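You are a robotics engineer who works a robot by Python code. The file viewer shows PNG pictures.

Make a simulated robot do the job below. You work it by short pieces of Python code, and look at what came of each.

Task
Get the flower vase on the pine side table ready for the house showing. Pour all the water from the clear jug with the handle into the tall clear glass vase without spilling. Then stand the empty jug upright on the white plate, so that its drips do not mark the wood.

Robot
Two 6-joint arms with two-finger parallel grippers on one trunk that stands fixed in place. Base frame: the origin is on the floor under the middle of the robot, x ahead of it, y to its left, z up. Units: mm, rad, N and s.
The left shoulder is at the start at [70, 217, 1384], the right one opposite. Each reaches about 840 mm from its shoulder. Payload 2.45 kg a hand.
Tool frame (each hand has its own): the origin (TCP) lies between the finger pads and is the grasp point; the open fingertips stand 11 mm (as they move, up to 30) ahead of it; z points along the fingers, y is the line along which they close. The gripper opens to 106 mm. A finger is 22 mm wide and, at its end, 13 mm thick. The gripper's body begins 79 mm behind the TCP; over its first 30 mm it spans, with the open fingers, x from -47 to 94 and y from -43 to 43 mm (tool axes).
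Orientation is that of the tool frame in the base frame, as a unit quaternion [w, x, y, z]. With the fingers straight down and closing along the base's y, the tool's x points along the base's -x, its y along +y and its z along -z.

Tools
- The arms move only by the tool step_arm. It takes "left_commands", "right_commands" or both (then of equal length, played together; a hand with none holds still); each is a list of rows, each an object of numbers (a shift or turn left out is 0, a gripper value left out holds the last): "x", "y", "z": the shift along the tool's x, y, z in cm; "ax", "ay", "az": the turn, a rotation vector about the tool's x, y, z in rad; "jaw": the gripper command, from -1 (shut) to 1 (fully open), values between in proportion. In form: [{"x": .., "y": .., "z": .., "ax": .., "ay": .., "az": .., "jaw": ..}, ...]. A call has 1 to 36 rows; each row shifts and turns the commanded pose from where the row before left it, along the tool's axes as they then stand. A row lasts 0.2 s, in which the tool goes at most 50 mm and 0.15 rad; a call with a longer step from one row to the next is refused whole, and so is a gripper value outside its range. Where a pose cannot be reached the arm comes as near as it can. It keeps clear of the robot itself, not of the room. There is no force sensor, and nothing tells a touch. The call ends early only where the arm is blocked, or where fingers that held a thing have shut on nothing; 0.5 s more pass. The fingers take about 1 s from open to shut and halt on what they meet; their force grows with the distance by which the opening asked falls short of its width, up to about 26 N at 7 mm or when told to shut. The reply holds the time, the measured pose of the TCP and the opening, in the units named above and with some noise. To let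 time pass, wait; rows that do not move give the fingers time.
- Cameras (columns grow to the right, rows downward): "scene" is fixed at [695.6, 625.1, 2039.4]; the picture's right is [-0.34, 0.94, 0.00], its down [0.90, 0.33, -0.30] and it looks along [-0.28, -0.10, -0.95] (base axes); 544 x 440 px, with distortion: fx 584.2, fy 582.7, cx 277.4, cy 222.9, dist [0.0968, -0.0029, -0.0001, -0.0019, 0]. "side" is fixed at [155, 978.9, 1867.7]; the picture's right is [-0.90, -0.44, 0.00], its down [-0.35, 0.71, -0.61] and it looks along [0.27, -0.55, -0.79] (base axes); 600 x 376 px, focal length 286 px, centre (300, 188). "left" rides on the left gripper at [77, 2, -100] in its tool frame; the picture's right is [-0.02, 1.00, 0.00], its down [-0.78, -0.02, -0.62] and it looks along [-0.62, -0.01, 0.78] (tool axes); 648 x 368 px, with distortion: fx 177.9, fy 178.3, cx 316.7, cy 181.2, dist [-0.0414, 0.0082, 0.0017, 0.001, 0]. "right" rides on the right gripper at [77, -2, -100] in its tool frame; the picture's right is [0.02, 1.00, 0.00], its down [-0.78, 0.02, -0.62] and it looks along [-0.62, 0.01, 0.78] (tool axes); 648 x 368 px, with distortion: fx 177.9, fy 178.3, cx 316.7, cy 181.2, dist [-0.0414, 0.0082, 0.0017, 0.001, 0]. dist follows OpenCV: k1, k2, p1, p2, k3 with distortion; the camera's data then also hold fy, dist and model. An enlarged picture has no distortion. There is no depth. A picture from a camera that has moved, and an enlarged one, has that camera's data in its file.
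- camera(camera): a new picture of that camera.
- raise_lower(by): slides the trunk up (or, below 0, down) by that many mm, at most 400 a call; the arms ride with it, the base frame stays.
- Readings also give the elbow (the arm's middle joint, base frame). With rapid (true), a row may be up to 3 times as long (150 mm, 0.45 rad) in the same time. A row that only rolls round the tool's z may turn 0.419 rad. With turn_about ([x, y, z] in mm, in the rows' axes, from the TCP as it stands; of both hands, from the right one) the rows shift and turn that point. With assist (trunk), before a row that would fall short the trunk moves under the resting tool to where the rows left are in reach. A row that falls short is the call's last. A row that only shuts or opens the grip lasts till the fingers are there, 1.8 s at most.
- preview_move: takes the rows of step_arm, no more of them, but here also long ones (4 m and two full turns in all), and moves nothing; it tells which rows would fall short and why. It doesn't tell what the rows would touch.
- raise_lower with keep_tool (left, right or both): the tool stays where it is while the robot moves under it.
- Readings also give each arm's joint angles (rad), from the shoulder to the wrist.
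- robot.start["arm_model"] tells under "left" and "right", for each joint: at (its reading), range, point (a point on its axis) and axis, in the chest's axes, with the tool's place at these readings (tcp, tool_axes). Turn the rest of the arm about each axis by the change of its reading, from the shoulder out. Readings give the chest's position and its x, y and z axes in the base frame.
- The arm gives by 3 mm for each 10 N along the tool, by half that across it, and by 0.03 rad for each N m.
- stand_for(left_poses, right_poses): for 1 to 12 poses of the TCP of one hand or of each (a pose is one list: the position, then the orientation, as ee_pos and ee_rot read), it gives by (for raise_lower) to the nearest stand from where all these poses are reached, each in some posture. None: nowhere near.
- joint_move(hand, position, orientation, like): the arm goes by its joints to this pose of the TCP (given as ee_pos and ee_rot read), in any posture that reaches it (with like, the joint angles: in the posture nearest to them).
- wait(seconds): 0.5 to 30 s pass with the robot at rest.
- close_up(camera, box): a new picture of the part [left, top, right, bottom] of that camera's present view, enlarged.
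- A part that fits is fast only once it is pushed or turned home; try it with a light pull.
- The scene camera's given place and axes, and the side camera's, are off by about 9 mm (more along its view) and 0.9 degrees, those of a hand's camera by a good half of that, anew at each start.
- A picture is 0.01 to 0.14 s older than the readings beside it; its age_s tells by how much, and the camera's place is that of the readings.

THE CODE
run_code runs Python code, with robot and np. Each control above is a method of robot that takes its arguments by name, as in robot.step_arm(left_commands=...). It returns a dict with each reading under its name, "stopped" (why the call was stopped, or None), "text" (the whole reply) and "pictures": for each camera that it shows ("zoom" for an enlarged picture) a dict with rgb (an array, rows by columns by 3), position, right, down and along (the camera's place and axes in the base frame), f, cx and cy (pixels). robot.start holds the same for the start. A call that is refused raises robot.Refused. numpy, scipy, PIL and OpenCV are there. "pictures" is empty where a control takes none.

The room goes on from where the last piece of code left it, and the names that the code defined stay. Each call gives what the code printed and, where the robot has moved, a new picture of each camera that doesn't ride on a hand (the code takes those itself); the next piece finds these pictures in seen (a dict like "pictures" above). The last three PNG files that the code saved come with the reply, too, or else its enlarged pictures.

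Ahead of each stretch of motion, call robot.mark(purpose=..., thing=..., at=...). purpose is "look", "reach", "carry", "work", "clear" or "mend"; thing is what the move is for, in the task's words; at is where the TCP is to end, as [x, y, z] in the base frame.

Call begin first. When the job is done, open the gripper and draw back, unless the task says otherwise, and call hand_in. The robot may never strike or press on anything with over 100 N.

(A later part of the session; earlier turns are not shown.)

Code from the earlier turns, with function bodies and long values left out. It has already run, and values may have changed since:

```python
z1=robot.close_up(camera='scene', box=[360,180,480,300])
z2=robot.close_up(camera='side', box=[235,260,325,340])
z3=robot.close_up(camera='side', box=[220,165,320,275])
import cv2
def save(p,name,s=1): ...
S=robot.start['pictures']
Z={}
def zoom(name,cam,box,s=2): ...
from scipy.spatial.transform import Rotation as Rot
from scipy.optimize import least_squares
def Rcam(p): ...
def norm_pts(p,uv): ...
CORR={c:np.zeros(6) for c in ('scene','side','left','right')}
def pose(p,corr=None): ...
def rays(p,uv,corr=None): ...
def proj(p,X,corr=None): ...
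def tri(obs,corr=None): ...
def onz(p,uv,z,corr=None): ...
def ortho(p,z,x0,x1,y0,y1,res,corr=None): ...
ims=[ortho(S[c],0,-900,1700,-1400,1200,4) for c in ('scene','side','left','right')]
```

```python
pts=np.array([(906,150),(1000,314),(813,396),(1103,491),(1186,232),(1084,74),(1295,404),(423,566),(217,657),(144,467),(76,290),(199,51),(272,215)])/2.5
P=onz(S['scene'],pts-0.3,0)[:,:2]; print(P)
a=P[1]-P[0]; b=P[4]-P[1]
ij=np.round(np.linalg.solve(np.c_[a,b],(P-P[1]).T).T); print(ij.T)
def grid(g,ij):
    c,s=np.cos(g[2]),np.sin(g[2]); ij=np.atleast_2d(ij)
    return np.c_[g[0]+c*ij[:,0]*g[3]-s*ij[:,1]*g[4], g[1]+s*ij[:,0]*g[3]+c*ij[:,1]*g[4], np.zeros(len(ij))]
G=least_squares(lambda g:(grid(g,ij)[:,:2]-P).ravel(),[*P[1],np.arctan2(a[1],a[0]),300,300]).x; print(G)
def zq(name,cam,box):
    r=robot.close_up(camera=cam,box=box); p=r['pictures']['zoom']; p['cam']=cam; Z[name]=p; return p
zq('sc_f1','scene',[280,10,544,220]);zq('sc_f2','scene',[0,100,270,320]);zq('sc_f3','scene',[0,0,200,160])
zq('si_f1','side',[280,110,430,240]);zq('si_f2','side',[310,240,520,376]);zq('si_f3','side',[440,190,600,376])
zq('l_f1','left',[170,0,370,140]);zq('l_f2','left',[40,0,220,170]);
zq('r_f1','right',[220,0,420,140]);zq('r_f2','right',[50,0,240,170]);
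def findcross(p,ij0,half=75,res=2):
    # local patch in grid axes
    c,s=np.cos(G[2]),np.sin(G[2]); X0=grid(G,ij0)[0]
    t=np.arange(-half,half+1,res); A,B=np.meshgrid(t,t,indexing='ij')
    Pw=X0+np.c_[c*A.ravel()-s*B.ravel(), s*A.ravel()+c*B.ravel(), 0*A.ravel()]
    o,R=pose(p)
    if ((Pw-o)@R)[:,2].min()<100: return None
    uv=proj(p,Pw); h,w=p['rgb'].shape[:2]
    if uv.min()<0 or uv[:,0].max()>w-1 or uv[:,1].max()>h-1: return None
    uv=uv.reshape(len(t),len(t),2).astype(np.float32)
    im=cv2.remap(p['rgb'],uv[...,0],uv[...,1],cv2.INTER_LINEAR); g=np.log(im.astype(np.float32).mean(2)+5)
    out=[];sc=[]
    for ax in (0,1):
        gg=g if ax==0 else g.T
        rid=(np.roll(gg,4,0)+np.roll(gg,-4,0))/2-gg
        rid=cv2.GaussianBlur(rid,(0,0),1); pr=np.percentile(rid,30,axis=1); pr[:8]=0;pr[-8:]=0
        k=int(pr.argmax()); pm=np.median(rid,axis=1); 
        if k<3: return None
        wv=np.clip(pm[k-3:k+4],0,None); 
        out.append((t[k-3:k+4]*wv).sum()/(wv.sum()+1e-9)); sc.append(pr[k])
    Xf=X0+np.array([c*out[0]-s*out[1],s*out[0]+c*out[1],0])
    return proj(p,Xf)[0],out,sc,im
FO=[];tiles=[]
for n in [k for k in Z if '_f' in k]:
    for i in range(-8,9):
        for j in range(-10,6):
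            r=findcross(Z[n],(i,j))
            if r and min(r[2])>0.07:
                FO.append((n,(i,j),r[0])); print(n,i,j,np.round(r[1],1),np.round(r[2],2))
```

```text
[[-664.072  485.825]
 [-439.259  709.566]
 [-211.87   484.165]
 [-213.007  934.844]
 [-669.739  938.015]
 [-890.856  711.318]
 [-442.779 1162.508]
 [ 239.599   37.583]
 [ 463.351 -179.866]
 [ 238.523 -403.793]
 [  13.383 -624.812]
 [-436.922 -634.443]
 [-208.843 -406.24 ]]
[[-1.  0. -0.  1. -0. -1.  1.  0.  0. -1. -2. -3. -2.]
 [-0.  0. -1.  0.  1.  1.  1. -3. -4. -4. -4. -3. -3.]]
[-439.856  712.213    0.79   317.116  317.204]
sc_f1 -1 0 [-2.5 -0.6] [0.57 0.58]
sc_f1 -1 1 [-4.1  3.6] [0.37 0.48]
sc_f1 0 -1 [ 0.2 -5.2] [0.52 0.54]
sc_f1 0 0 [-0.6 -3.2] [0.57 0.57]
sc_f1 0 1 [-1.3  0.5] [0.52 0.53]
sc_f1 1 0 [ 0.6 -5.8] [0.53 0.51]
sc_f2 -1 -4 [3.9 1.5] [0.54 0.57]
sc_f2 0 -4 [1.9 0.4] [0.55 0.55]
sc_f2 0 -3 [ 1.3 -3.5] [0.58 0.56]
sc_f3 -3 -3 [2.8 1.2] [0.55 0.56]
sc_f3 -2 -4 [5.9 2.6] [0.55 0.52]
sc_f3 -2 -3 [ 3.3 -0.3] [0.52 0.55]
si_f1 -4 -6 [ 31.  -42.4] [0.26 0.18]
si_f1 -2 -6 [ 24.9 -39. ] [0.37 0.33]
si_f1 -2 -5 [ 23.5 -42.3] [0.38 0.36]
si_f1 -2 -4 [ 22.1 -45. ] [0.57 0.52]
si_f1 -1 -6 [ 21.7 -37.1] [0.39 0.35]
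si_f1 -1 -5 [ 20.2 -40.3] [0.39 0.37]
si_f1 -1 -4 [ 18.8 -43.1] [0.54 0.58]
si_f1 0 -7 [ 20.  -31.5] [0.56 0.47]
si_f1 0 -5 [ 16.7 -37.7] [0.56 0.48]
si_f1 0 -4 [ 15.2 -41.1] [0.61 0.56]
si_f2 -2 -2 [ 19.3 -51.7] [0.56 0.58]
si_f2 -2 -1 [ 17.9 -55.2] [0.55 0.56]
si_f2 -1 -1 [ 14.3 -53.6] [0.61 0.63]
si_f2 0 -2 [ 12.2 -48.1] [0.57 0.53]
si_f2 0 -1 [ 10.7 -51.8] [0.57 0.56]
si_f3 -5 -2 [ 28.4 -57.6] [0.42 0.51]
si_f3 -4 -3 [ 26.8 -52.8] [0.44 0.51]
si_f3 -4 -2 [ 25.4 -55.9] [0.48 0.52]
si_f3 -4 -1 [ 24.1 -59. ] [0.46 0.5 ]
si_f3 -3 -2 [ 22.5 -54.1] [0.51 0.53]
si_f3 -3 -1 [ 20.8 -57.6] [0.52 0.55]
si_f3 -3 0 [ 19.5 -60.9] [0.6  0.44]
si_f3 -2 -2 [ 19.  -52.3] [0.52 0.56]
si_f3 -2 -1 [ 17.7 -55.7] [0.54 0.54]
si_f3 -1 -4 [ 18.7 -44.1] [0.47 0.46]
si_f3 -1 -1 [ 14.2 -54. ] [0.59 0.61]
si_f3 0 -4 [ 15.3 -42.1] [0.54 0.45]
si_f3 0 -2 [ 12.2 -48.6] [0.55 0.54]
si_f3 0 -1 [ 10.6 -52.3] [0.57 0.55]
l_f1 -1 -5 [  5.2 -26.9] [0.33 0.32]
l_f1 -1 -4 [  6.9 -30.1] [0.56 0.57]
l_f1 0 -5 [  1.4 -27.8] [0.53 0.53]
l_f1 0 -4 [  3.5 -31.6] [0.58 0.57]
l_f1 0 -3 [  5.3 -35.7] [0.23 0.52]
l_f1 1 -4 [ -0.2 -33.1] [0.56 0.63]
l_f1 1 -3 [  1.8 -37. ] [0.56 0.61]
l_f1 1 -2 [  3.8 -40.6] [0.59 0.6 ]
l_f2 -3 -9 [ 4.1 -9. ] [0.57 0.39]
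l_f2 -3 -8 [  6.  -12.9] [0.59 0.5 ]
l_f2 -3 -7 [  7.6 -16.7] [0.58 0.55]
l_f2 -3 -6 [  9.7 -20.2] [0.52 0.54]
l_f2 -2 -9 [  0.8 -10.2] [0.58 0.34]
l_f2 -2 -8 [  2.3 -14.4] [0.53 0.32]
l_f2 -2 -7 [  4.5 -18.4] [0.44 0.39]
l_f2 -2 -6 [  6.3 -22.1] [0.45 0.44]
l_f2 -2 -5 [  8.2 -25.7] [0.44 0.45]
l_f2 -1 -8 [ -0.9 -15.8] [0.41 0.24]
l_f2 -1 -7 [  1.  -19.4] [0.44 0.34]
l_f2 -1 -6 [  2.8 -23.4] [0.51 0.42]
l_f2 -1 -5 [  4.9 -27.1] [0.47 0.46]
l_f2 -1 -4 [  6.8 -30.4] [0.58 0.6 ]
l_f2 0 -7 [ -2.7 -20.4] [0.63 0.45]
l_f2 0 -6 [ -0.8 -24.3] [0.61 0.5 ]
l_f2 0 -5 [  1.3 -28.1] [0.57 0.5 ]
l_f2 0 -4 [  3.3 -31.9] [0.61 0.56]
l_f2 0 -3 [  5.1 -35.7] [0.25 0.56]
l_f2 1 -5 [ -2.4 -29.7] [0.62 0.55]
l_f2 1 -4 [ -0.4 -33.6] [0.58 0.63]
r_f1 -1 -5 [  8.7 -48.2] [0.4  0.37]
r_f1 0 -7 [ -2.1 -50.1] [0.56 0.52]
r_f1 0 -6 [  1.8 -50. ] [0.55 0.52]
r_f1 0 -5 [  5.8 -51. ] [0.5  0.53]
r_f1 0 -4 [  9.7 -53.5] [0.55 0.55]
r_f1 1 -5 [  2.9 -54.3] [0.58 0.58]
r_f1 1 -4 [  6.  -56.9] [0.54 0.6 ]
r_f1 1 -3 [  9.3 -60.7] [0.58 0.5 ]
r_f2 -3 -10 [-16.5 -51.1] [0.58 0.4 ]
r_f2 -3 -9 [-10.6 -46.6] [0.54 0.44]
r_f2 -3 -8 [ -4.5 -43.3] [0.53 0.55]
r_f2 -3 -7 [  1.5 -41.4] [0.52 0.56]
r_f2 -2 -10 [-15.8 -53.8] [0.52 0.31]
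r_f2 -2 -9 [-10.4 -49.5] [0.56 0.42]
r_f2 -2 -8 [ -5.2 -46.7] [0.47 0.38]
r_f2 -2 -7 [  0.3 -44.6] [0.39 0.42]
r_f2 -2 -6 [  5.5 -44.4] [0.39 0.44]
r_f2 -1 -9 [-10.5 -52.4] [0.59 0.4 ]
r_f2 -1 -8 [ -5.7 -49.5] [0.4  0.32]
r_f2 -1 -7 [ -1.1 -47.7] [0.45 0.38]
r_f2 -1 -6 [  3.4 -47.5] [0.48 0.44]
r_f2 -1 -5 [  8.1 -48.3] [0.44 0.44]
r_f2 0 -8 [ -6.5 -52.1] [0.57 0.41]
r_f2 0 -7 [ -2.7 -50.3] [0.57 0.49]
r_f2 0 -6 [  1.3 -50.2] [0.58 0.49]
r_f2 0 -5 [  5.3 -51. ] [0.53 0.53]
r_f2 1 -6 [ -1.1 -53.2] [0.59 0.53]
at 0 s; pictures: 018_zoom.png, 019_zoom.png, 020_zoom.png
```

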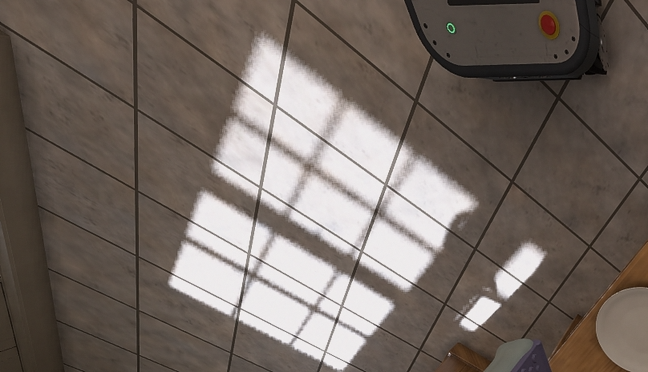

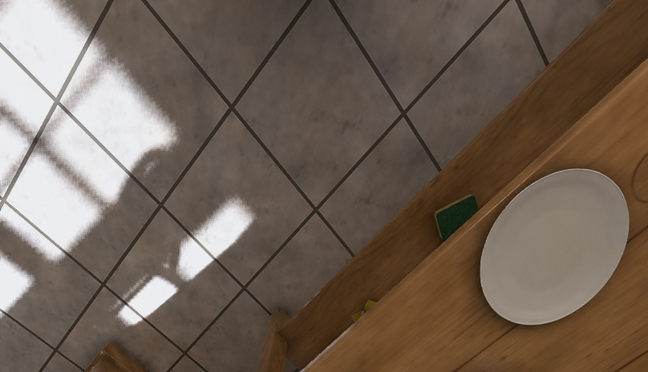

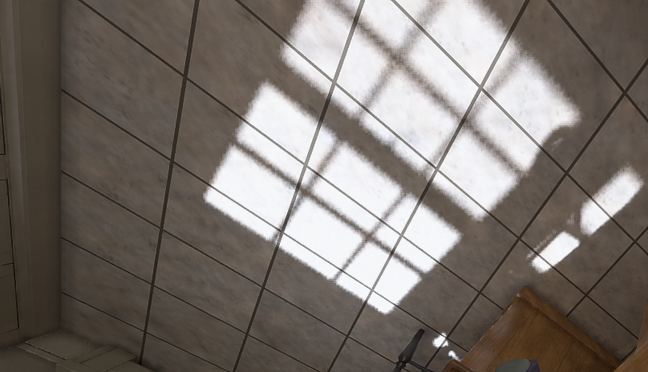

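```python
h=lambda u,v:(u/2,v/2)
TP={
 'd1':[('sc_scale',h(278,618)),('si_scale',h(696,206)),('l_vase',h(842,605)),('r_vase',h(644,611))],
 'd2':[('sc_scale',h(441,541)),('si_scale',h(718,312)),('l_vase',h(912,551)),('r_vase',h(747,546))],
 'd3':[('sc_scale',h(471,607)),('si_scale',h(668,327)),('l_vase',h(932,572)),('r_vase',h(753,573))],
 'd4':[('sc_scale',h(308,686)),('si_scale',h(648,220)),('l_vase',h(862,626)),('r_vase',h(653,636))],
 'sw':[('sc_scale',h(880,262)),('si_scale',h(822,624)),('r_vase',h(1129,291))],
 'spout':[('sc_jug',(299,361)),('si_jug',(180,152)),('l_jug',h(678,672))],
}
cams=['scene','side','left','right']
X0={k:tri([(Z[n],uv) for n,uv in v])[0] for k,v in TP.items()}
def unpack(x):
    corr={c:x[6*i:6*i+6] for i,c in enumerate(cams)}
    g=x[24:29]; X=x[29:].reshape(-1,3); return corr,g,X
def res(x):
    corr,g,X=unpack(x); r=[]
    for c in cams:
        sp,sr=(np.array([5,5,8]),np.radians(0.55)) if c in('scene','side') else (np.array([3,3,4]),np.radians(0.35))
        r+=list(corr[c][:3]/sp)+list(corr[c][3:]/sr)
    r.append((g[3]-g[4])/0.2)
    for n,ij,uv in FO: r+=list((proj(Z[n],grid(g,ij),corr)[0]-uv-0.5)/0.6)
    for (k,v),Xk in zip(TP.items(),X):
        for n,uv in v: r+=list((proj(Z[n],Xk,corr)[0]-uv)/(0.8 if k[0]=='d' else 2))
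    return np.array(r)
x0=np.r_[np.zeros(24),G,np.concatenate(list(X0.values()))]
sol=least_squares(res,x0,x_scale='jac',loss='soft_l1',f_scale=2)
corr,g,X=unpack(sol.x)
for c in cams: print(c,corr[c][:3],np.degrees(corr[c][3:]))
print(g); print(dict(zip(TP,X))); r=res(sol.x); print(r[:24]); print(np.std(r[25:25+2*len(FO)]), r[25+2*len(FO):])
cov=np.linalg.inv(sol.jac.T@sol.jac); print(np.sqrt(np.diag(cov))[24:])
CORR.update({c:corr[c].copy() for c in cams}); G=g.copy()
```

```text
scene [-0.334 -3.937  5.429] [-0.769 -0.811  0.13 ]
side [-4.197 -2.053 -2.942] [-0.048  0.234  0.381]
left [-0.752  2.359  0.685] [-0.13   0.159 -0.078]
right [ 1.15  -1.955 -1.49 ] [ 0.412  0.614 -0.065]
[-393.835  687.68     0.787  313.814  313.827]
{'d1': array([694.657, 624.131, 795.621]), 'd2': array([652.23 , 666.983, 796.499]), 'd3': array([668.995, 683.433, 795.859]), 'd4': array([711.5  , 640.775, 795.787]), 'sw': array([516.033, 774.983, 818.154]), 'spout': array([405.613, 790.381, 983.522])}
[-0.067 -0.787  0.679 -1.398 -1.474  0.236 -0.839 -0.411 -0.368 -0.087  0.426  0.693 -0.251  0.786  0.171 -0.371  0.454 -0.222  0.383 -0.652 -0.373  1.176
  1.756 -0.185]
0.12902106838683222 [-0.057  0.163  0.103  0.176 -0.265  0.342  0.152 -0.366  0.242 -0.39  -0.869 -0.1   -0.438  0.158 -0.273 -0.415  0.202  0.08   0.159 -0.012 -0.355  0.11
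  0.045  0.031 -0.193  0.126  0.275  0.074  0.257 -0.217  0.173  0.265  0.404 -0.593 -0.091 -0.13  -0.244  0.586 -0.583  0.386  0.192  0.022  0.752 -0.242]
[3.323 3.45  0.003 0.545 0.531 2.517 2.274 2.046 2.537 2.237 2.049 2.563 2.26  2.055 2.544 2.3   2.054 2.772 2.382 2.798 2.648 2.276 2.748]
at 0 s; pictures: none, as the robot has not moved
```

```python
def hp(im):
    g=im.astype(np.float32).mean(2); return cv2.GaussianBlur(g,(0,0),1.2)-cv2.GaussianBlur(g,(0,0),8)
for z in range(765,795,2):
    a=[hp(ortho(Z[n],z,545,640,620,700,1))[10:-10,10:-10] for n in ('sc_scale','si_scale','l_vase')]
    b=[hp(ortho(Z[n],z,560,630,700,780,1))[10:-10,10:-10] for n in ('sc_scale','si_scale','l_vase')]
    print(z,[round(np.corrcoef(q[i].ravel(),q[j].ravel())[0,1],2) for q in (a,b) for i,j in((0,1),(0,2),(1,2))])
zoom('sc_jug2','scene',[365,192,470,298]);zoom('si_jug2','side',[240,272,325,334]);zoom('l_jug2','left',[385,3,475,100]);
```

```text
765 [np.float64(0.59), np.float64(0.11), np.float64(0.26), np.float64(0.44), np.float64(0.11), np.float64(0.15)]
767 [np.float64(0.63), np.float64(0.2), np.float64(0.45), np.float64(0.54), np.float64(0.19), np.float64(0.3)]
769 [np.float64(0.68), np.float64(0.32), np.float64(0.63), np.float64(0.64), np.float64(0.33), np.float64(0.5)]
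771 [np.float64(0.72), np.float64(0.47), np.float64(0.78), np.float64(0.73), np.float64(0.52), np.float64(0.7)]
773 [np.float64(0.75), np.float64(0.61), np.float64(0.85), np.float64(0.82), np.float64(0.74), np.float64(0.87)]
775 [np.float64(0.79), np.float64(0.69), np.float64(0.84), np.float64(0.88), np.float64(0.91), np.float64(0.95)]
777 [np.float64(0.82), np.float64(0.68), np.float64(0.74), np.float64(0.93), np.float64(0.94), np.float64(0.9)]
779 [np.float64(0.83), np.float64(0.59), np.float64(0.61), np.float64(0.94), np.float64(0.81), np.float64(0.75)]
781 [np.float64(0.85), np.float64(0.45), np.float64(0.45), np.float64(0.93), np.float64(0.56), np.float64(0.53)]
783 [np.float64(0.86), np.float64(0.33), np.float64(0.31), np.float64(0.9), np.float64(0.31), np.float64(0.31)]
785 [np.float64(0.86), np.float64(0.23), np.float64(0.19), np.float64(0.83), np.float64(0.11), np.float64(0.13)]
787 [np.float64(0.86), np.float64(0.18), np.float64(0.12), np.float64(0.76), np.float64(-0.0), np.float64(0.0)]
789 [np.float64(0.85), np.float64(0.13), np.float64(0.06), np.float64(0.67), np.float64(-0.05), np.float64(-0.07)]
791 [np.float64(0.85), np.float64(0.08), np.float64(0.03), np.float64(0.58), np.float64(-0.05), np.float64(-0.1)]
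793 [np.float64(0.83), np.float64(0.04), np.float64(0.02), np.float64(0.48), np.float64(-0.03), np.float64(-0.11)]
at 0 s; pictures: sc_jug2.png, si_jug2.png, l_jug2.png
```

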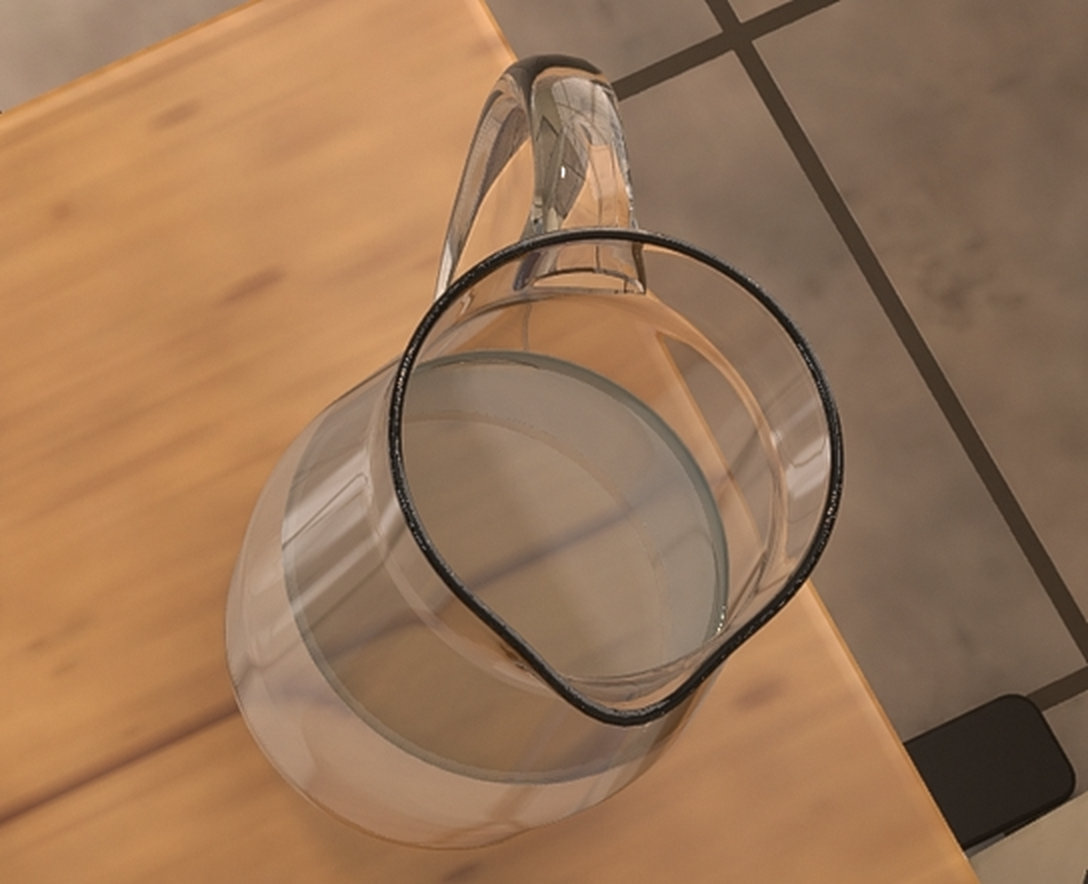

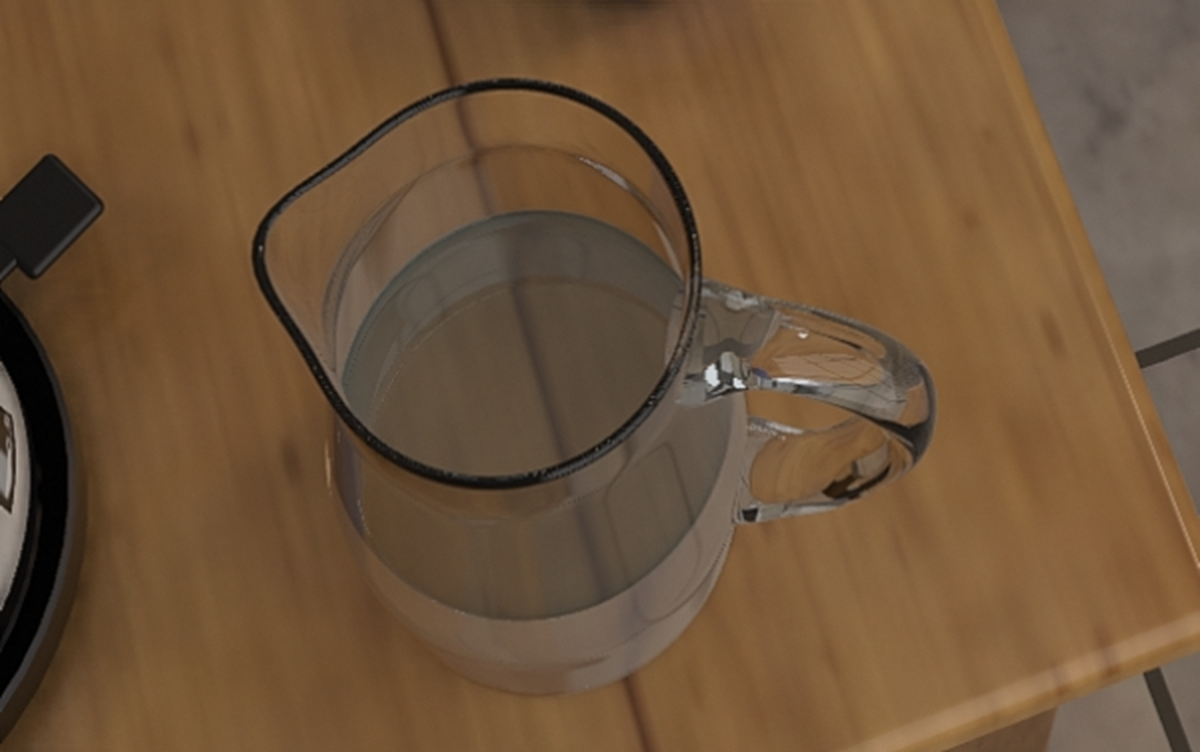

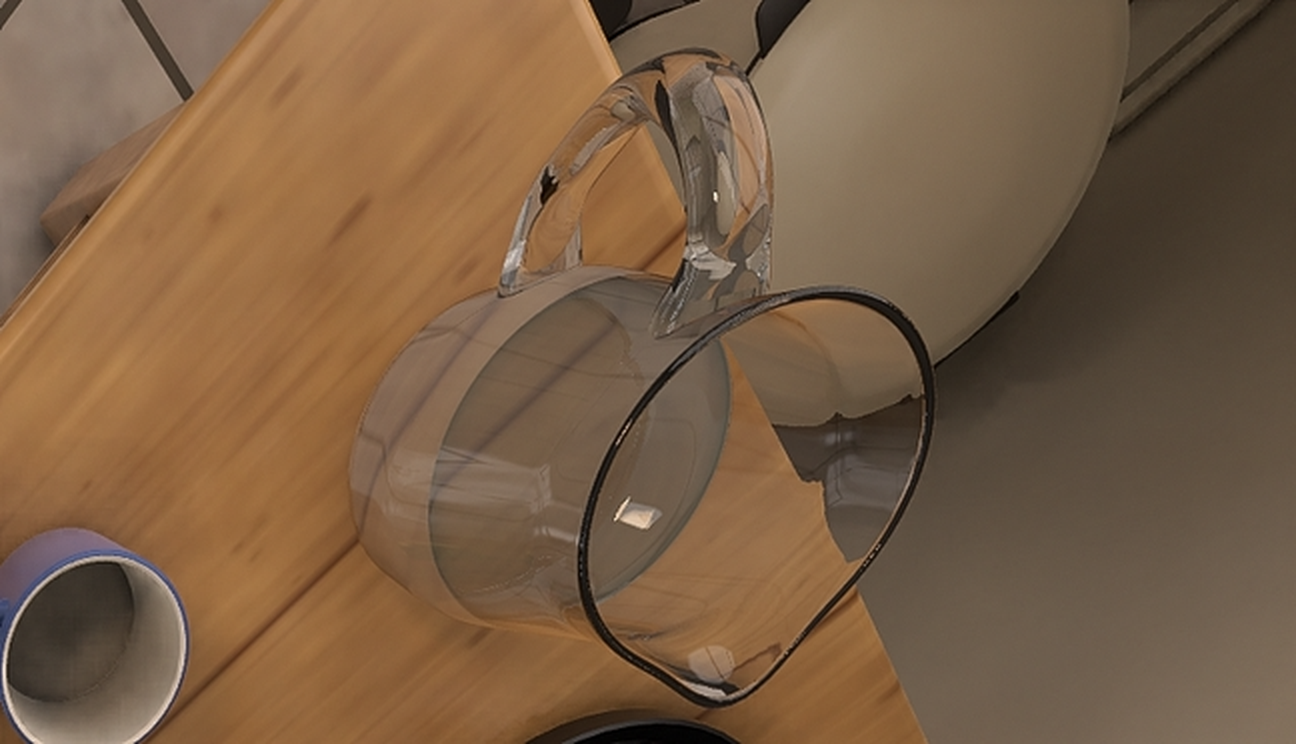

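```python
ZT=776.
def fitcirc(obs,z0,fixz=None):
    def f(x):
        z=x[2] if fixz is None else fixz
        return np.concatenate([np.linalg.norm(onz(p,uv,z)[:,:2]-x[:2],axis=1)-x[3] for p,uv in obs])
    P=onz(obs[0][0],obs[0][1],z0); c=P.mean(0)
    s=least_squares(f,[*c,50]); return s.x,round(float(np.std(s.fun)),2)
H=lambda L:np.array(L,float)/2
vr=fitcirc([(Z['sc_vase'],H([(400,212),(187,425),(614,425),(400,637),(250,275),(550,275),(250,579),(550,577)])),
 (Z['l_vase'],H([(682,391),(567,500),(798,500),(682,608)])),
 (Z['r_vase'],H([(1085,107),(1148,165),(813,375),(880,440),(880,232),(1050,349)])),
 (Z['si_vase'],[(295,99),(244,145),(343,135),(290,181)])],990); print('vase rim',vr)
vb=fitcirc([(Z['sc_vase'],H([(440,407),(287,560),(596,565),(440,719),(330,670)])),(Z['r_vase'],H([(650,186),(692,230),(525,320),(570,372)]))],780); print('vase base',vb)
jr=fitcirc([(Z['sc_jug2'],H([(600,235),(394,440),(837,460),(450,296),(760,294),(810,560),(410,515)])),
 (Z['si_jug2'],H([(510,84),(695,270),(490,483),(640,138),(650,405),(400,460)])),
 (Z['l_jug2'],H([(830,292),(929,385),(583,550),(650,395),(900,505),(740,318)]))],985); print('jug rim',jr)
jw=fitcirc([(Z['sc_jug2'],H([(490,351),(283,550),(729,590),(520,785),(650,412),(350,710)])),
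 (Z['si_jug2'],H([(540,210),(342,400),(530,620),(680,537),(400,580),(420,255)])),
 (Z['l_jug2'],H([(429,500),(731,390),(620,277),(480,360),(460,597),(680,540)]))],860); print('water',jw)
jb=fitcirc([(Z['sc_jug2'],H([(450,849),(226,620),(300,790),(550,828)])),
 (Z['si_jug2'],H([(545,695),(450,672),(680,635),(720,570)])),
 (Z['l_jug2'],H([(349,480),(390,370),(365,550)]))],790); print('jug bottom',jb)
zoom('sc_plate','scene',[105,280,230,400])
print('spout', tri([(Z['sc_jug2'],h(632,718)),(Z['si_jug2'],h(260,240)),(Z['l_jug2'],h(720,703))]))
print('table corner',onz(Z['sc_jug'],[(215,11)],ZT),onz(S['scene'],np.array([(0,912),(1342,1040)])/2.5,ZT))
print('kettle knob',tri([(S['scene'],(1175/2.5,921/2.5)),(Z['si_scale'],h(482,718))]))
```

```text
vase rim (array([520.757, 501.934, 997.323,  53.31 ]), 0.67)
vase base (array([520.908, 503.894, 784.041,  44.702]), 1.71)
jug rim (array([346.571, 771.402, 986.309,  48.911]), 0.68)
water (array([346.47 , 771.628, 870.105,  54.556]), 1.39)
jug bottom (array([347.018, 771.606, 784.074,  55.763]), 0.3)
spout (array([405.717, 790.163, 985.443]), [1.8, 0.8, 1.2])
table corner [[153.436 713.604 776.   ]] [[ 823.828   45.043  776.   ]
 [ 542.268 1099.53   776.   ]]
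kettle knob (array([ 536.537,  892.299, 1017.169]), [0.1, 0.1])
at 0 s; pictures: sc_plate.png
```

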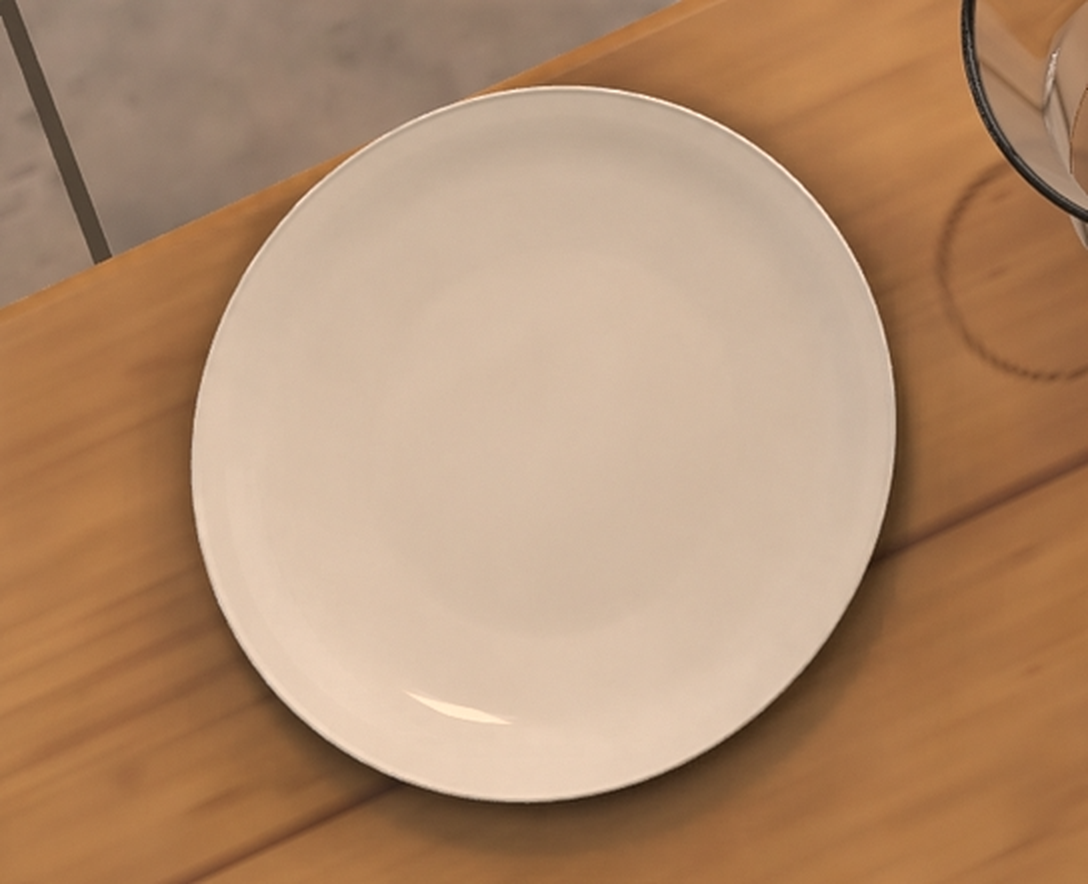

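```python
pl=fitcirc([(Z['sc_plate'],H([(565,86),(192,470),(896,420),(530,802),(290,211),(800,183),(800,680),(280,700)])),
 (Z['l_vase'],H([(440,432),(302,545),(465,692),(520,457)])),
 (Z['r_vase'],H([(330,364),(436,485),(118,580),(240,698)])),
 (Z['si_vase'],[(275,44),(197,107),(344,98)])],795); print('plate',pl)
mg=fitcirc([(Z['sc_vase'],H([(865,119),(724,260),(1009,255),(868,396)])),(Z['l_vase'],H([(868,84),(779,185),(949,170),(860,270)]))],880); print('mug',mg)
JC=np.array([346.6,771.5,ZT]); JA=np.radians(17.6)
def jugframe(a=None,C=None):
    a=JA if a is None else a; C=JC if C is None else C
    return C,np.array([[np.cos(a),-np.sin(a),0],[np.sin(a),np.cos(a),0],[0,0,1]])
def planeview(p,yoff,res=0.25,C=None,R=None):
    if C is None: C,R=jugframe()
    xs=np.arange(-130,0,res); zs=np.arange(220,30,-res)
    Zz,X=np.meshgrid(zs,xs,indexing='ij'); P=C+np.c_[X.ravel(),np.full(X.size,yoff),Zz.ravel()]@R.T
    uv=(proj(p,P)-0.5).reshape(*X.shape,2).astype(np.float32)
    im=cv2.remap(p['rgb'],uv[...,0],uv[...,1],cv2.INTER_CUBIC)
    for x in range(-120,0,20):
        c=int((x+130)/res); im[::4,c]=(0,255,255); cv2.putText(im,str(x),(c+2,12),0,0.45,(255,255,255),1)
    for z in range(40,220,20):
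        r=int((220-z)/res); im[r,::4]=(0,255,255); cv2.putText(im,str(z),(2,r-2),0,0.45,(255,255,255),1)
    return im
save(np.hstack([planeview(Z['l_jug2'],0),planeview(Z['si_jug2'],0),planeview(Z['sc_jug2'],0)]),'h.png')
save(np.hstack([ortho(Z[n],986,215,425,700,840,0.3) for n in ('l_jug2','si_jug2','sc_jug2')]),'t.png')
C,R=jugframe()
for n in ('l_jug2','si_jug2','sc_jug2'): print((pose(Z[n])[0]-C)@R)
```

```text
plate (array([662.482, 351.161, 797.704, 100.001]), 0.45)
mug (array([410.905, 593.841, 868.073,  40.629]), 0.6)
[-133.588 -263.228  678.928]
[-115.794  256.414 1095.284]
[ 283.03  -245.646 1259.405]
at 0 s; pictures: h.png, t.png
```

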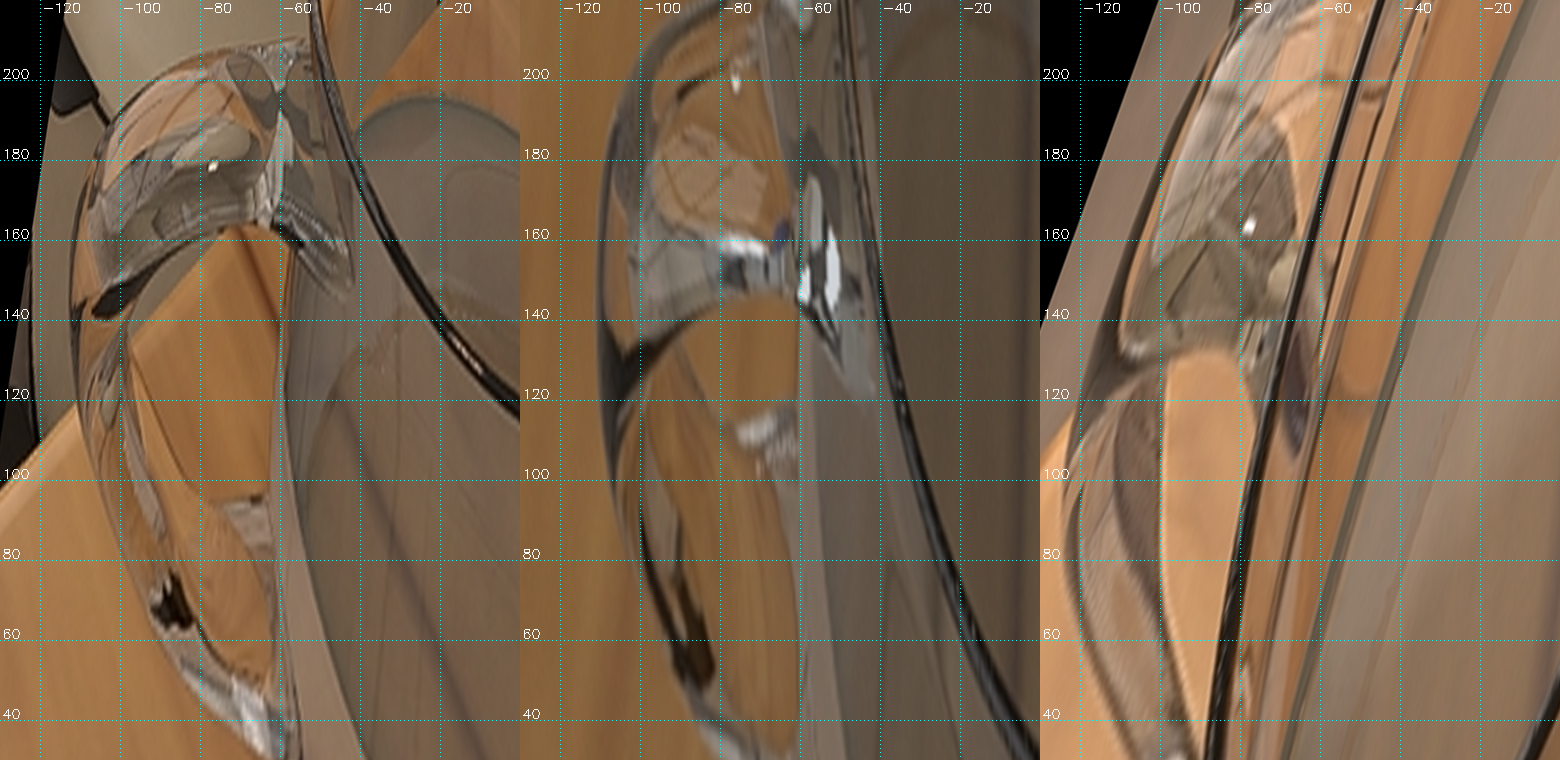

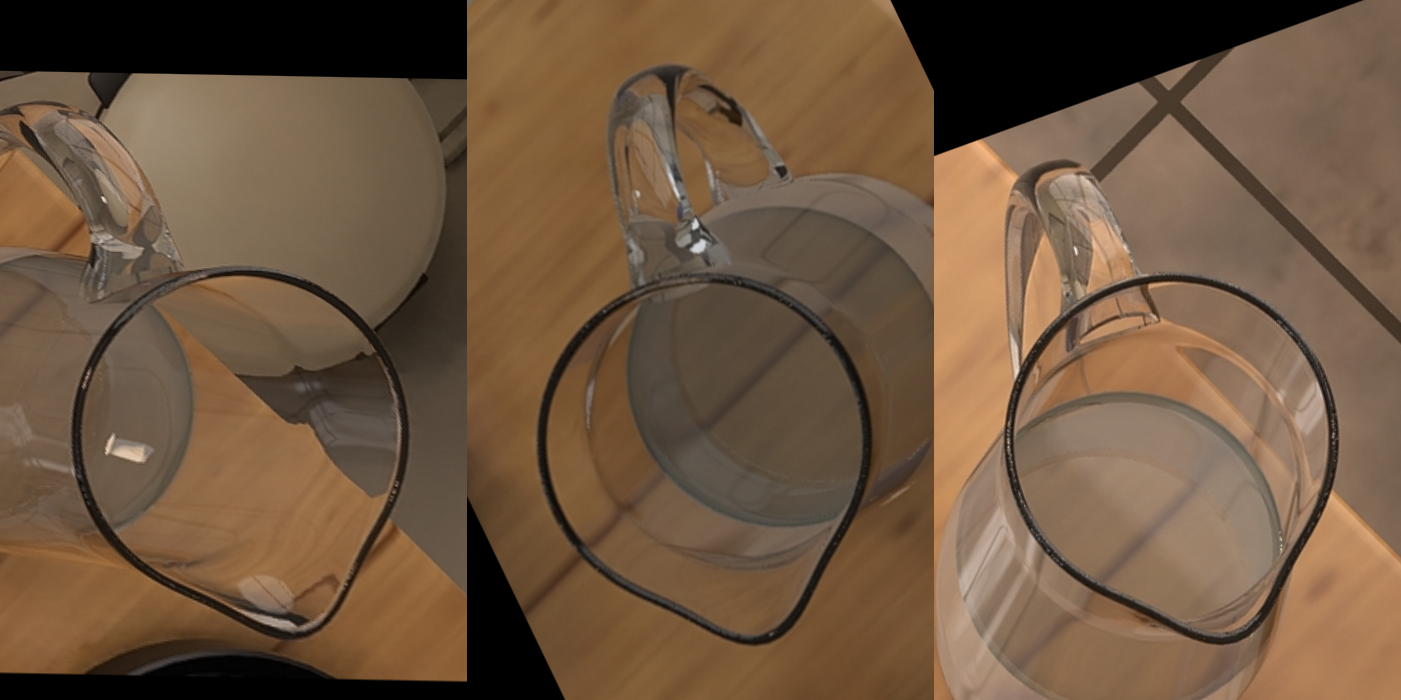

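```python
nk=fitcirc([(Z['sc_jug2'],H([(580,288),(790,470),(386,520),(600,700),(440,620),(730,350)])),
 (Z['si_jug2'],H([(520,145),(324,320),(380,205),(620,178),(500,520),(670,250)]))],950); print('neck',nk)
def enh(p,s=2):
    lab=cv2.cvtColor(p['rgb'],cv2.COLOR_RGB2LAB); lab[...,0]=cv2.createCLAHE(3,(4,4)).apply(lab[...,0]); im=cv2.cvtColor(lab,cv2.COLOR_LAB2RGB)
    return cv2.resize(im,None,fx=s,fy=s,interpolation=cv2.INTER_CUBIC)
save(enh(zq('l_j3','left',[388,55,450,95])),'a.png'); save(enh(zq('l_j4','left',[398,18,462,58])),'b.png')
zoom('l_fing','left',[120,130,520,330])
```

```text
neck (array([347.587, 773.463, 949.721,  47.311]), 0.74)
at 0 s; pictures: a.png, b.png, l_fing.png
```

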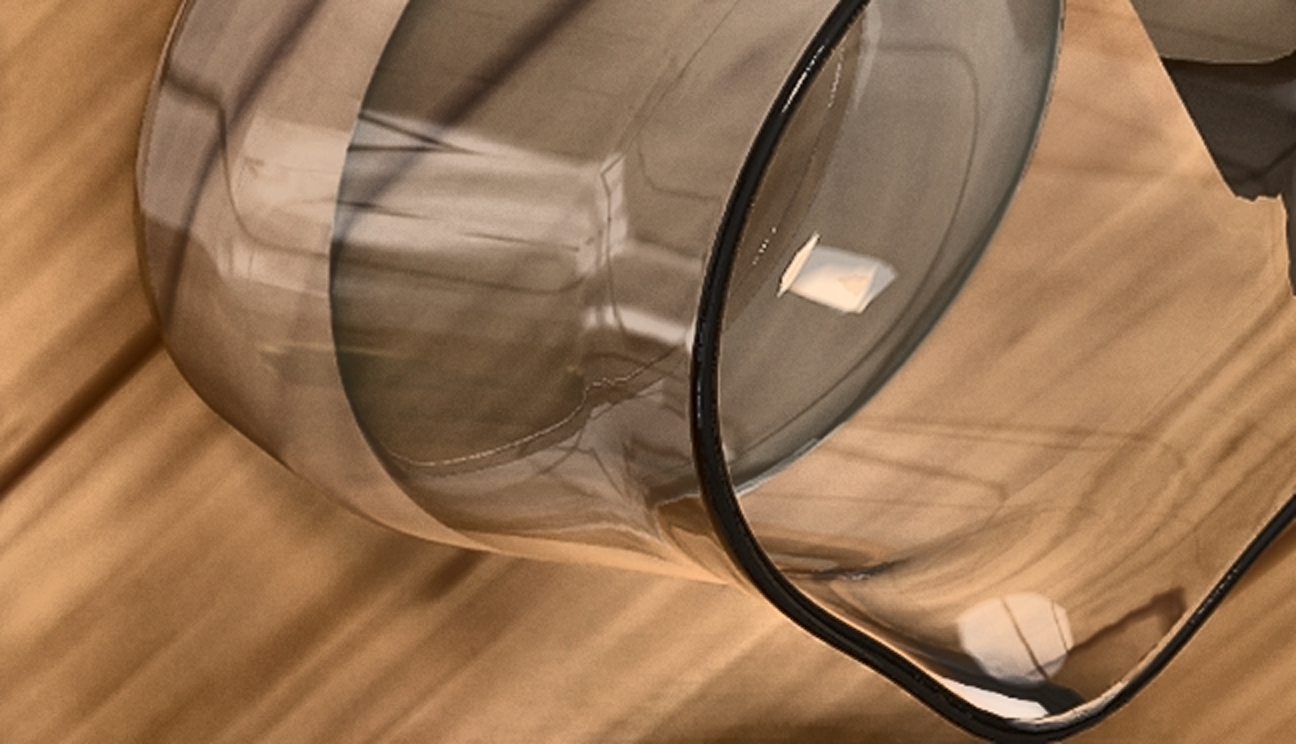

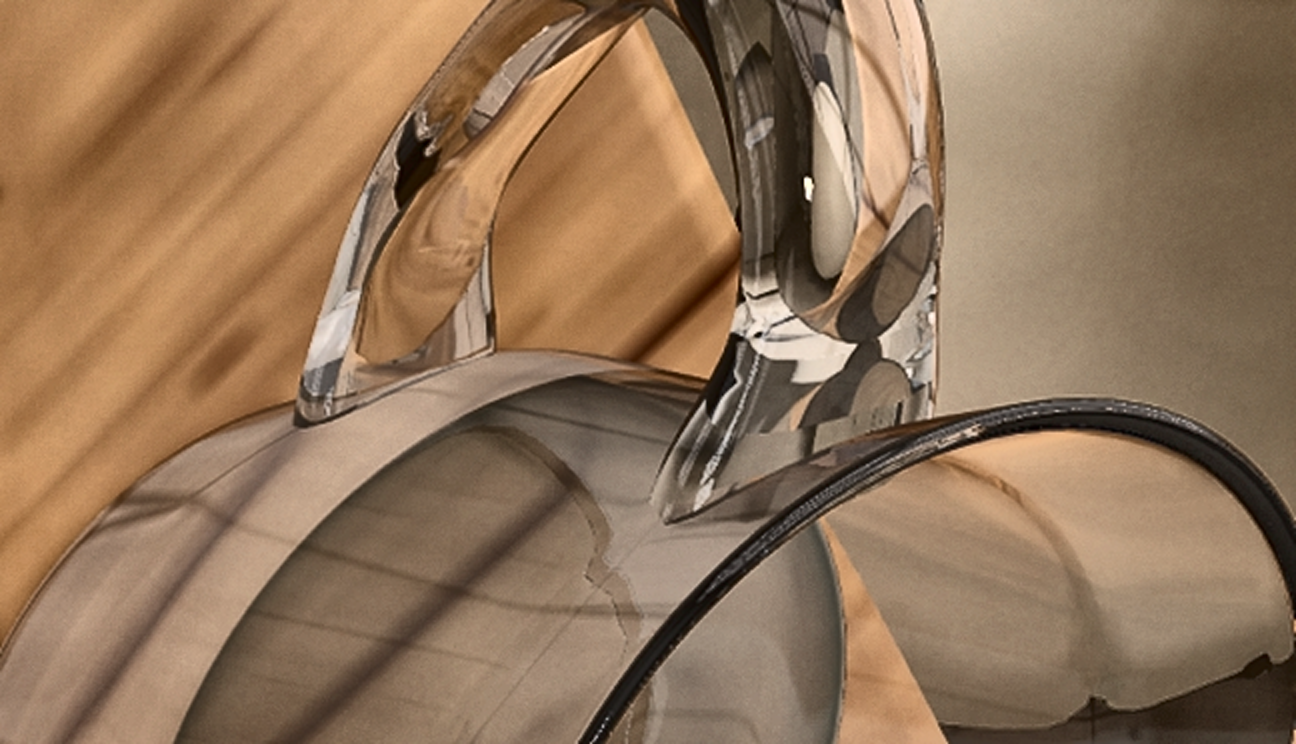

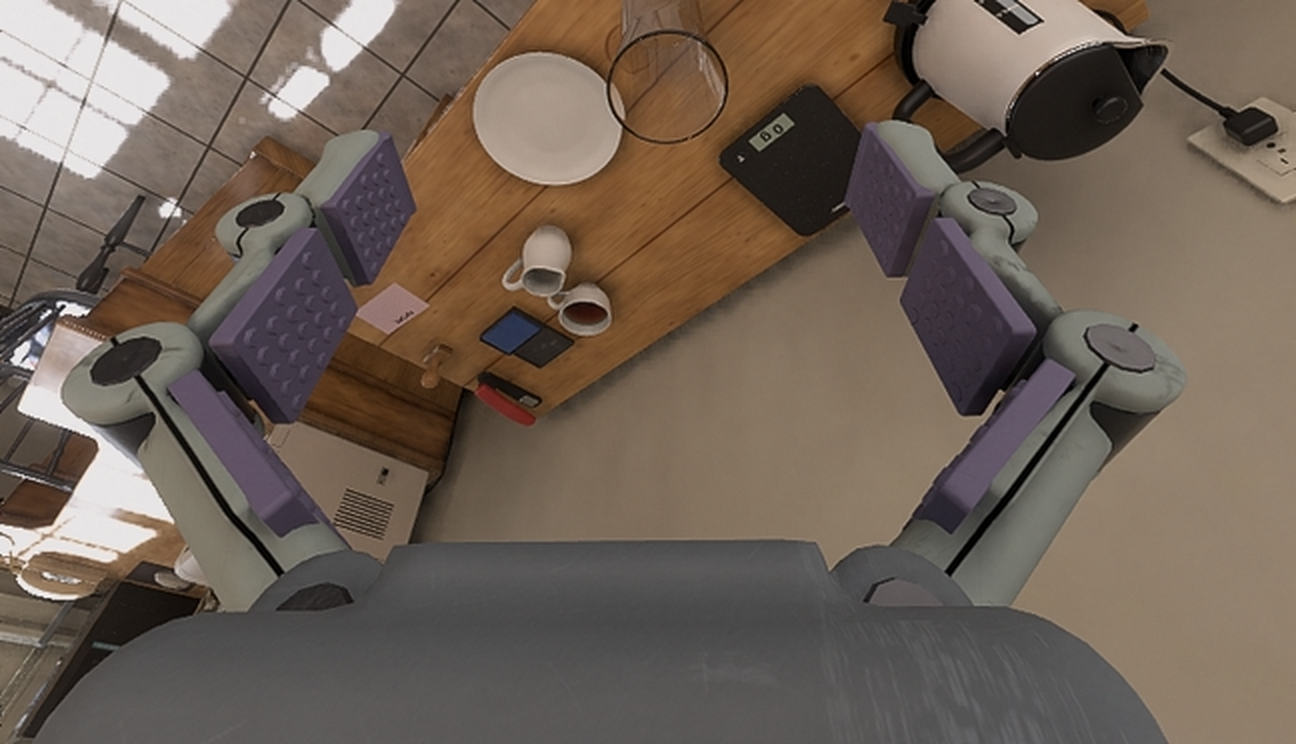

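```python
def qR(q): return Rot.from_quat([q[1],q[2],q[3],q[0]]).as_matrix()
def Rq(R):
    q=Rot.from_matrix(R).as_quat(); return [float(q[3]),float(q[0]),float(q[1]),float(q[2])]
p0=np.array(robot.start['left_ee_pos']); R0=qR(robot.start['left_ee_rot'])
def tool_ony(p,uv,y,pt=p0,Rt=R0):
    o,d=rays(p,uv); o=(o-pt)@Rt; d=d@Rt; return o+d*((y-o[1])/d[:,1:2])
print(tool_ony(Z['l_fing'],H([(392,137),(416,206),(369,285),(331,213),(322,230),(357,308),(296,423),(236,348)]),-53))
print(tool_ony(Z['l_fing'],H([(866,126),(845,198),(888,277),(922,200),(936,218),(900,298),(960,414),(1016,335)]),53))
zs=np.arange(0,215,10.)
def env(p,uv):
    return np.array([np.linalg.norm(onz(p,uv,ZT+z)[:,:2]-JC[:2],axis=1).min() for z in zs])
e1=env(Z['l_j3'],H([(135,200),(145,290),(165,350),(210,410),(260,448),(300,477),(350,508),(400,531),(450,546),(500,555),(560,562),(620,569),(680,577),(720,584)]))
e2=env(Z['l_j4'],H([(0,647),(60,560),(120,497),(200,440),(290,404),(500,349),(560,351),(620,360),(680,373),(705,379),(720,503),(800,465),(880,432),(940,414)]))
print(np.c_[zs,e1,e2])
C,R=jugframe()
for name,o in dict(top_near=[(Z['l_j4'],h(660,520)),(Z['sc_jug2'],h(512,291))],top_far=[(Z['si_jug2'],h(675,404)),(Z['sc_jug2'],h(646,292))]).items():
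    X,e=tri(o); print(name,(X-C)@R,e)
```

```text
[[ 11.621 -53.      6.225]
 [ -7.755 -53.      6.305]
 [ -6.03  -53.    -21.977]
 [ 13.361 -53.    -23.082]
 [ 12.796 -53.    -27.098]
 [ -6.096 -53.    -28.045]
 [ -6.13  -53.    -52.137]
 [ 13.292 -53.    -52.55 ]]
[[ 10.387  53.      9.78 ]
 [-10.55   53.     10.612]
 [ -9.028  53.    -18.734]
 [ 12.168  53.    -20.319]
 [ 12.577  53.    -26.012]
 [ -8.527  53.    -25.066]
 [ -8.007  53.    -50.67 ]
 [ 12.796  53.    -51.57 ]]
[[  0.     53.79   54.464]
 [ 10.     55.736  56.437]
 [ 20.     56.156  57.346]
 [ 30.     56.896  58.54 ]
 [ 40.     57.535  60.002]
 [ 50.     58.175  61.178]
 [ 60.     58.438  58.57 ]
 [ 70.     58.429  54.908]
 [ 80.     57.858  51.551]
 [ 90.     56.821  48.56 ]
 [100.     55.704  46.008]
 [110.     54.435  43.972]
 [120.     53.333  42.525]
 [130.     52.073  41.728]
 [140.     51.058  41.62 ]
 [150.     49.878  42.204]
 [160.     48.947  43.455]
 [170.     48.3    45.315]
 [180.     48.337  47.715]
 [190.     49.059  49.699]
 [200.     50.436  51.439]
 [210.     52.416  52.761]]
top_near [-45.851 -13.631 172.825] [1.0, 1.0]
top_far [-45.195  15.127 177.255] [0.3, 0.3]
at 0 s; pictures: none, as the robot has not moved
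```

```python
AM=robot.start['arm_model']['left']; q_at=np.array(AM['at']); RNG=np.array(AM['range'])
PT=np.array(AM['point']); AX=np.array(AM['axis']); TCP0=np.array(AM['tcp']); TA=np.array(AM['tool_axes']).T
CH=np.array(robot.start['chest position']); CA=np.array(robot.start['chest axes']).T
def fk(q,dz=0):
    R=np.eye(3); t=np.zeros(3); pts=[]
    for i in range(7):
        pts.append(R@PT[i]+t)
        if i==2: continue
        Ri=Rot.from_rotvec(AX[i]/np.linalg.norm(AX[i])*(q[i]-q_at[i])).as_matrix()
        t=R@(PT[i]-Ri@PT[i])+t; R=R@Ri
    c=CH+[0,0,dz]
    return c+CA@(R@TCP0+t), CA@R@TA, c+np.array(pts)@CA.T
print(fk(np.array(robot.start['left_joint angles'])))
idx=[0,1,3,4,5,6]
def ik(p,R,q0,dz=0):
    def f(x):
        q=np.zeros(7); q[idx]=x; pp,RR,_=fk(q,dz)
        return np.r_[pp-p,300*Rot.from_matrix(RR@R.T).as_rotvec()]
    s=least_squares(f,np.clip(np.array(q0)[idx],RNG[idx,0]+1e-4,RNG[idx,1]-1e-4),bounds=(RNG[idx,0],RNG[idx,1]),max_nfev=60)
    q=np.zeros(7); q[idx]=s.x; return q,np.linalg.norm(s.fun)
def toolR(head,pitch):
    a,b=np.radians(head),np.radians(pitch)
    z=np.array([np.cos(a)*np.cos(b),np.sin(a)*np.cos(b),-np.sin(b)]); y=np.array([np.sin(a),-np.cos(a),0]); return np.c_[np.cross(y,z),y,z]
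rng=np.random.default_rng(0)
def allik(p,R,dz,n=14):
    out=[]
    for k in range(n):
        q,e=ik(p,R,rng.uniform(RNG[:,0],RNG[:,1]),dz)
        if e<1 and not any(np.abs(q-o).max()<0.05 for o in out): out.append(q)
    return out
Rg=toolR(95,10); pg=JC+[0,0,158]+Rg[:,2]*5
for dz in (0,-100,-200,-300,-400):
    for q in allik(pg,Rg,dz): print(dz,q,fk(q,dz)[2][[3,5]].ravel())
```

```text
(array([ 368.336,  475.619, 1358.142]), array([[-1.   ,  0.   ,  0.   ],
       [ 0.   ,  1.   ,  0.002],
       [-0.   ,  0.002, -1.   ]]), array([[  69.774,  148.115, 1383.913],
       [  69.761,  217.215, 1383.974],
       [  62.974,  305.034, 1398.567],
       [  73.848,  509.909, 1445.024],
       [ 170.209,  518.125, 1491.574],
       [ 368.324,  475.043, 1575.146],
       [ 368.273,  475.187, 1520.145]]))
0 [ 0.293  0.624  0.     0.518 -1.003 -1.009 -1.015] [ 167.613  391.136 1161.28   364.78   563.51   970.816]
-100 [-0.056  0.863  0.     1.152 -0.55  -1.286 -1.285] [  88.362  443.371 1089.23   364.788  563.513  970.83 ]
-200 [-0.936  1.882  0.     1.457  0.492 -1.381 -0.689] [ 160.522  500.548 1214.08   364.765  563.506  970.802]
-200 [-0.315  1.26   0.     1.456 -0.118 -1.485 -1.232] [  69.635  500.49  1088.204  364.786  563.513  970.827]
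at 0 s; pictures: none, as the robot has not moved
```

```python
zoom('si_arm','side',[270,25,470,200]); zoom('sc_arm','scene',[180,0,345,150]); zoom('r_look','right',[500,0,648,368])
def overlay(p,P,name,s=2,col=(0,255,255)):
    im=cv2.resize(p['rgb'],None,fx=s,fy=s,interpolation=cv2.INTER_CUBIC)
    o,R=pose(p); P=np.atleast_2d(P); P=P[((P-o)@R)[:,2]>5]
    for u,v in proj(p,P)*s:
        if abs(u)<5000 and abs(v)<5000: cv2.circle(im,(int(u),int(v)),1,col,-1)
    save(im,name)
th=np.linspace(0,2*np.pi,60)
ring=lambda r,z:np.c_[r*np.cos(th),r*np.sin(th),np.full(len(th),z)]
_,_,pts=fk(np.array(robot.start['left_joint angles']))
P=np.vstack([p0+ring(45,-130)@R0.T,p0+ring(45,-162)@R0.T,p0+ring(50,-217)@R0.T]+[np.linspace(pts[i],pts[i+1],20) for i in range(6)])
overlay(Z['si_arm'],P,'si_arm.png');overlay(Z['sc_arm'],P,'sc_arm.png')
```

```text
at 0 s; pictures: r_look.png, si_arm.png, sc_arm.png
```

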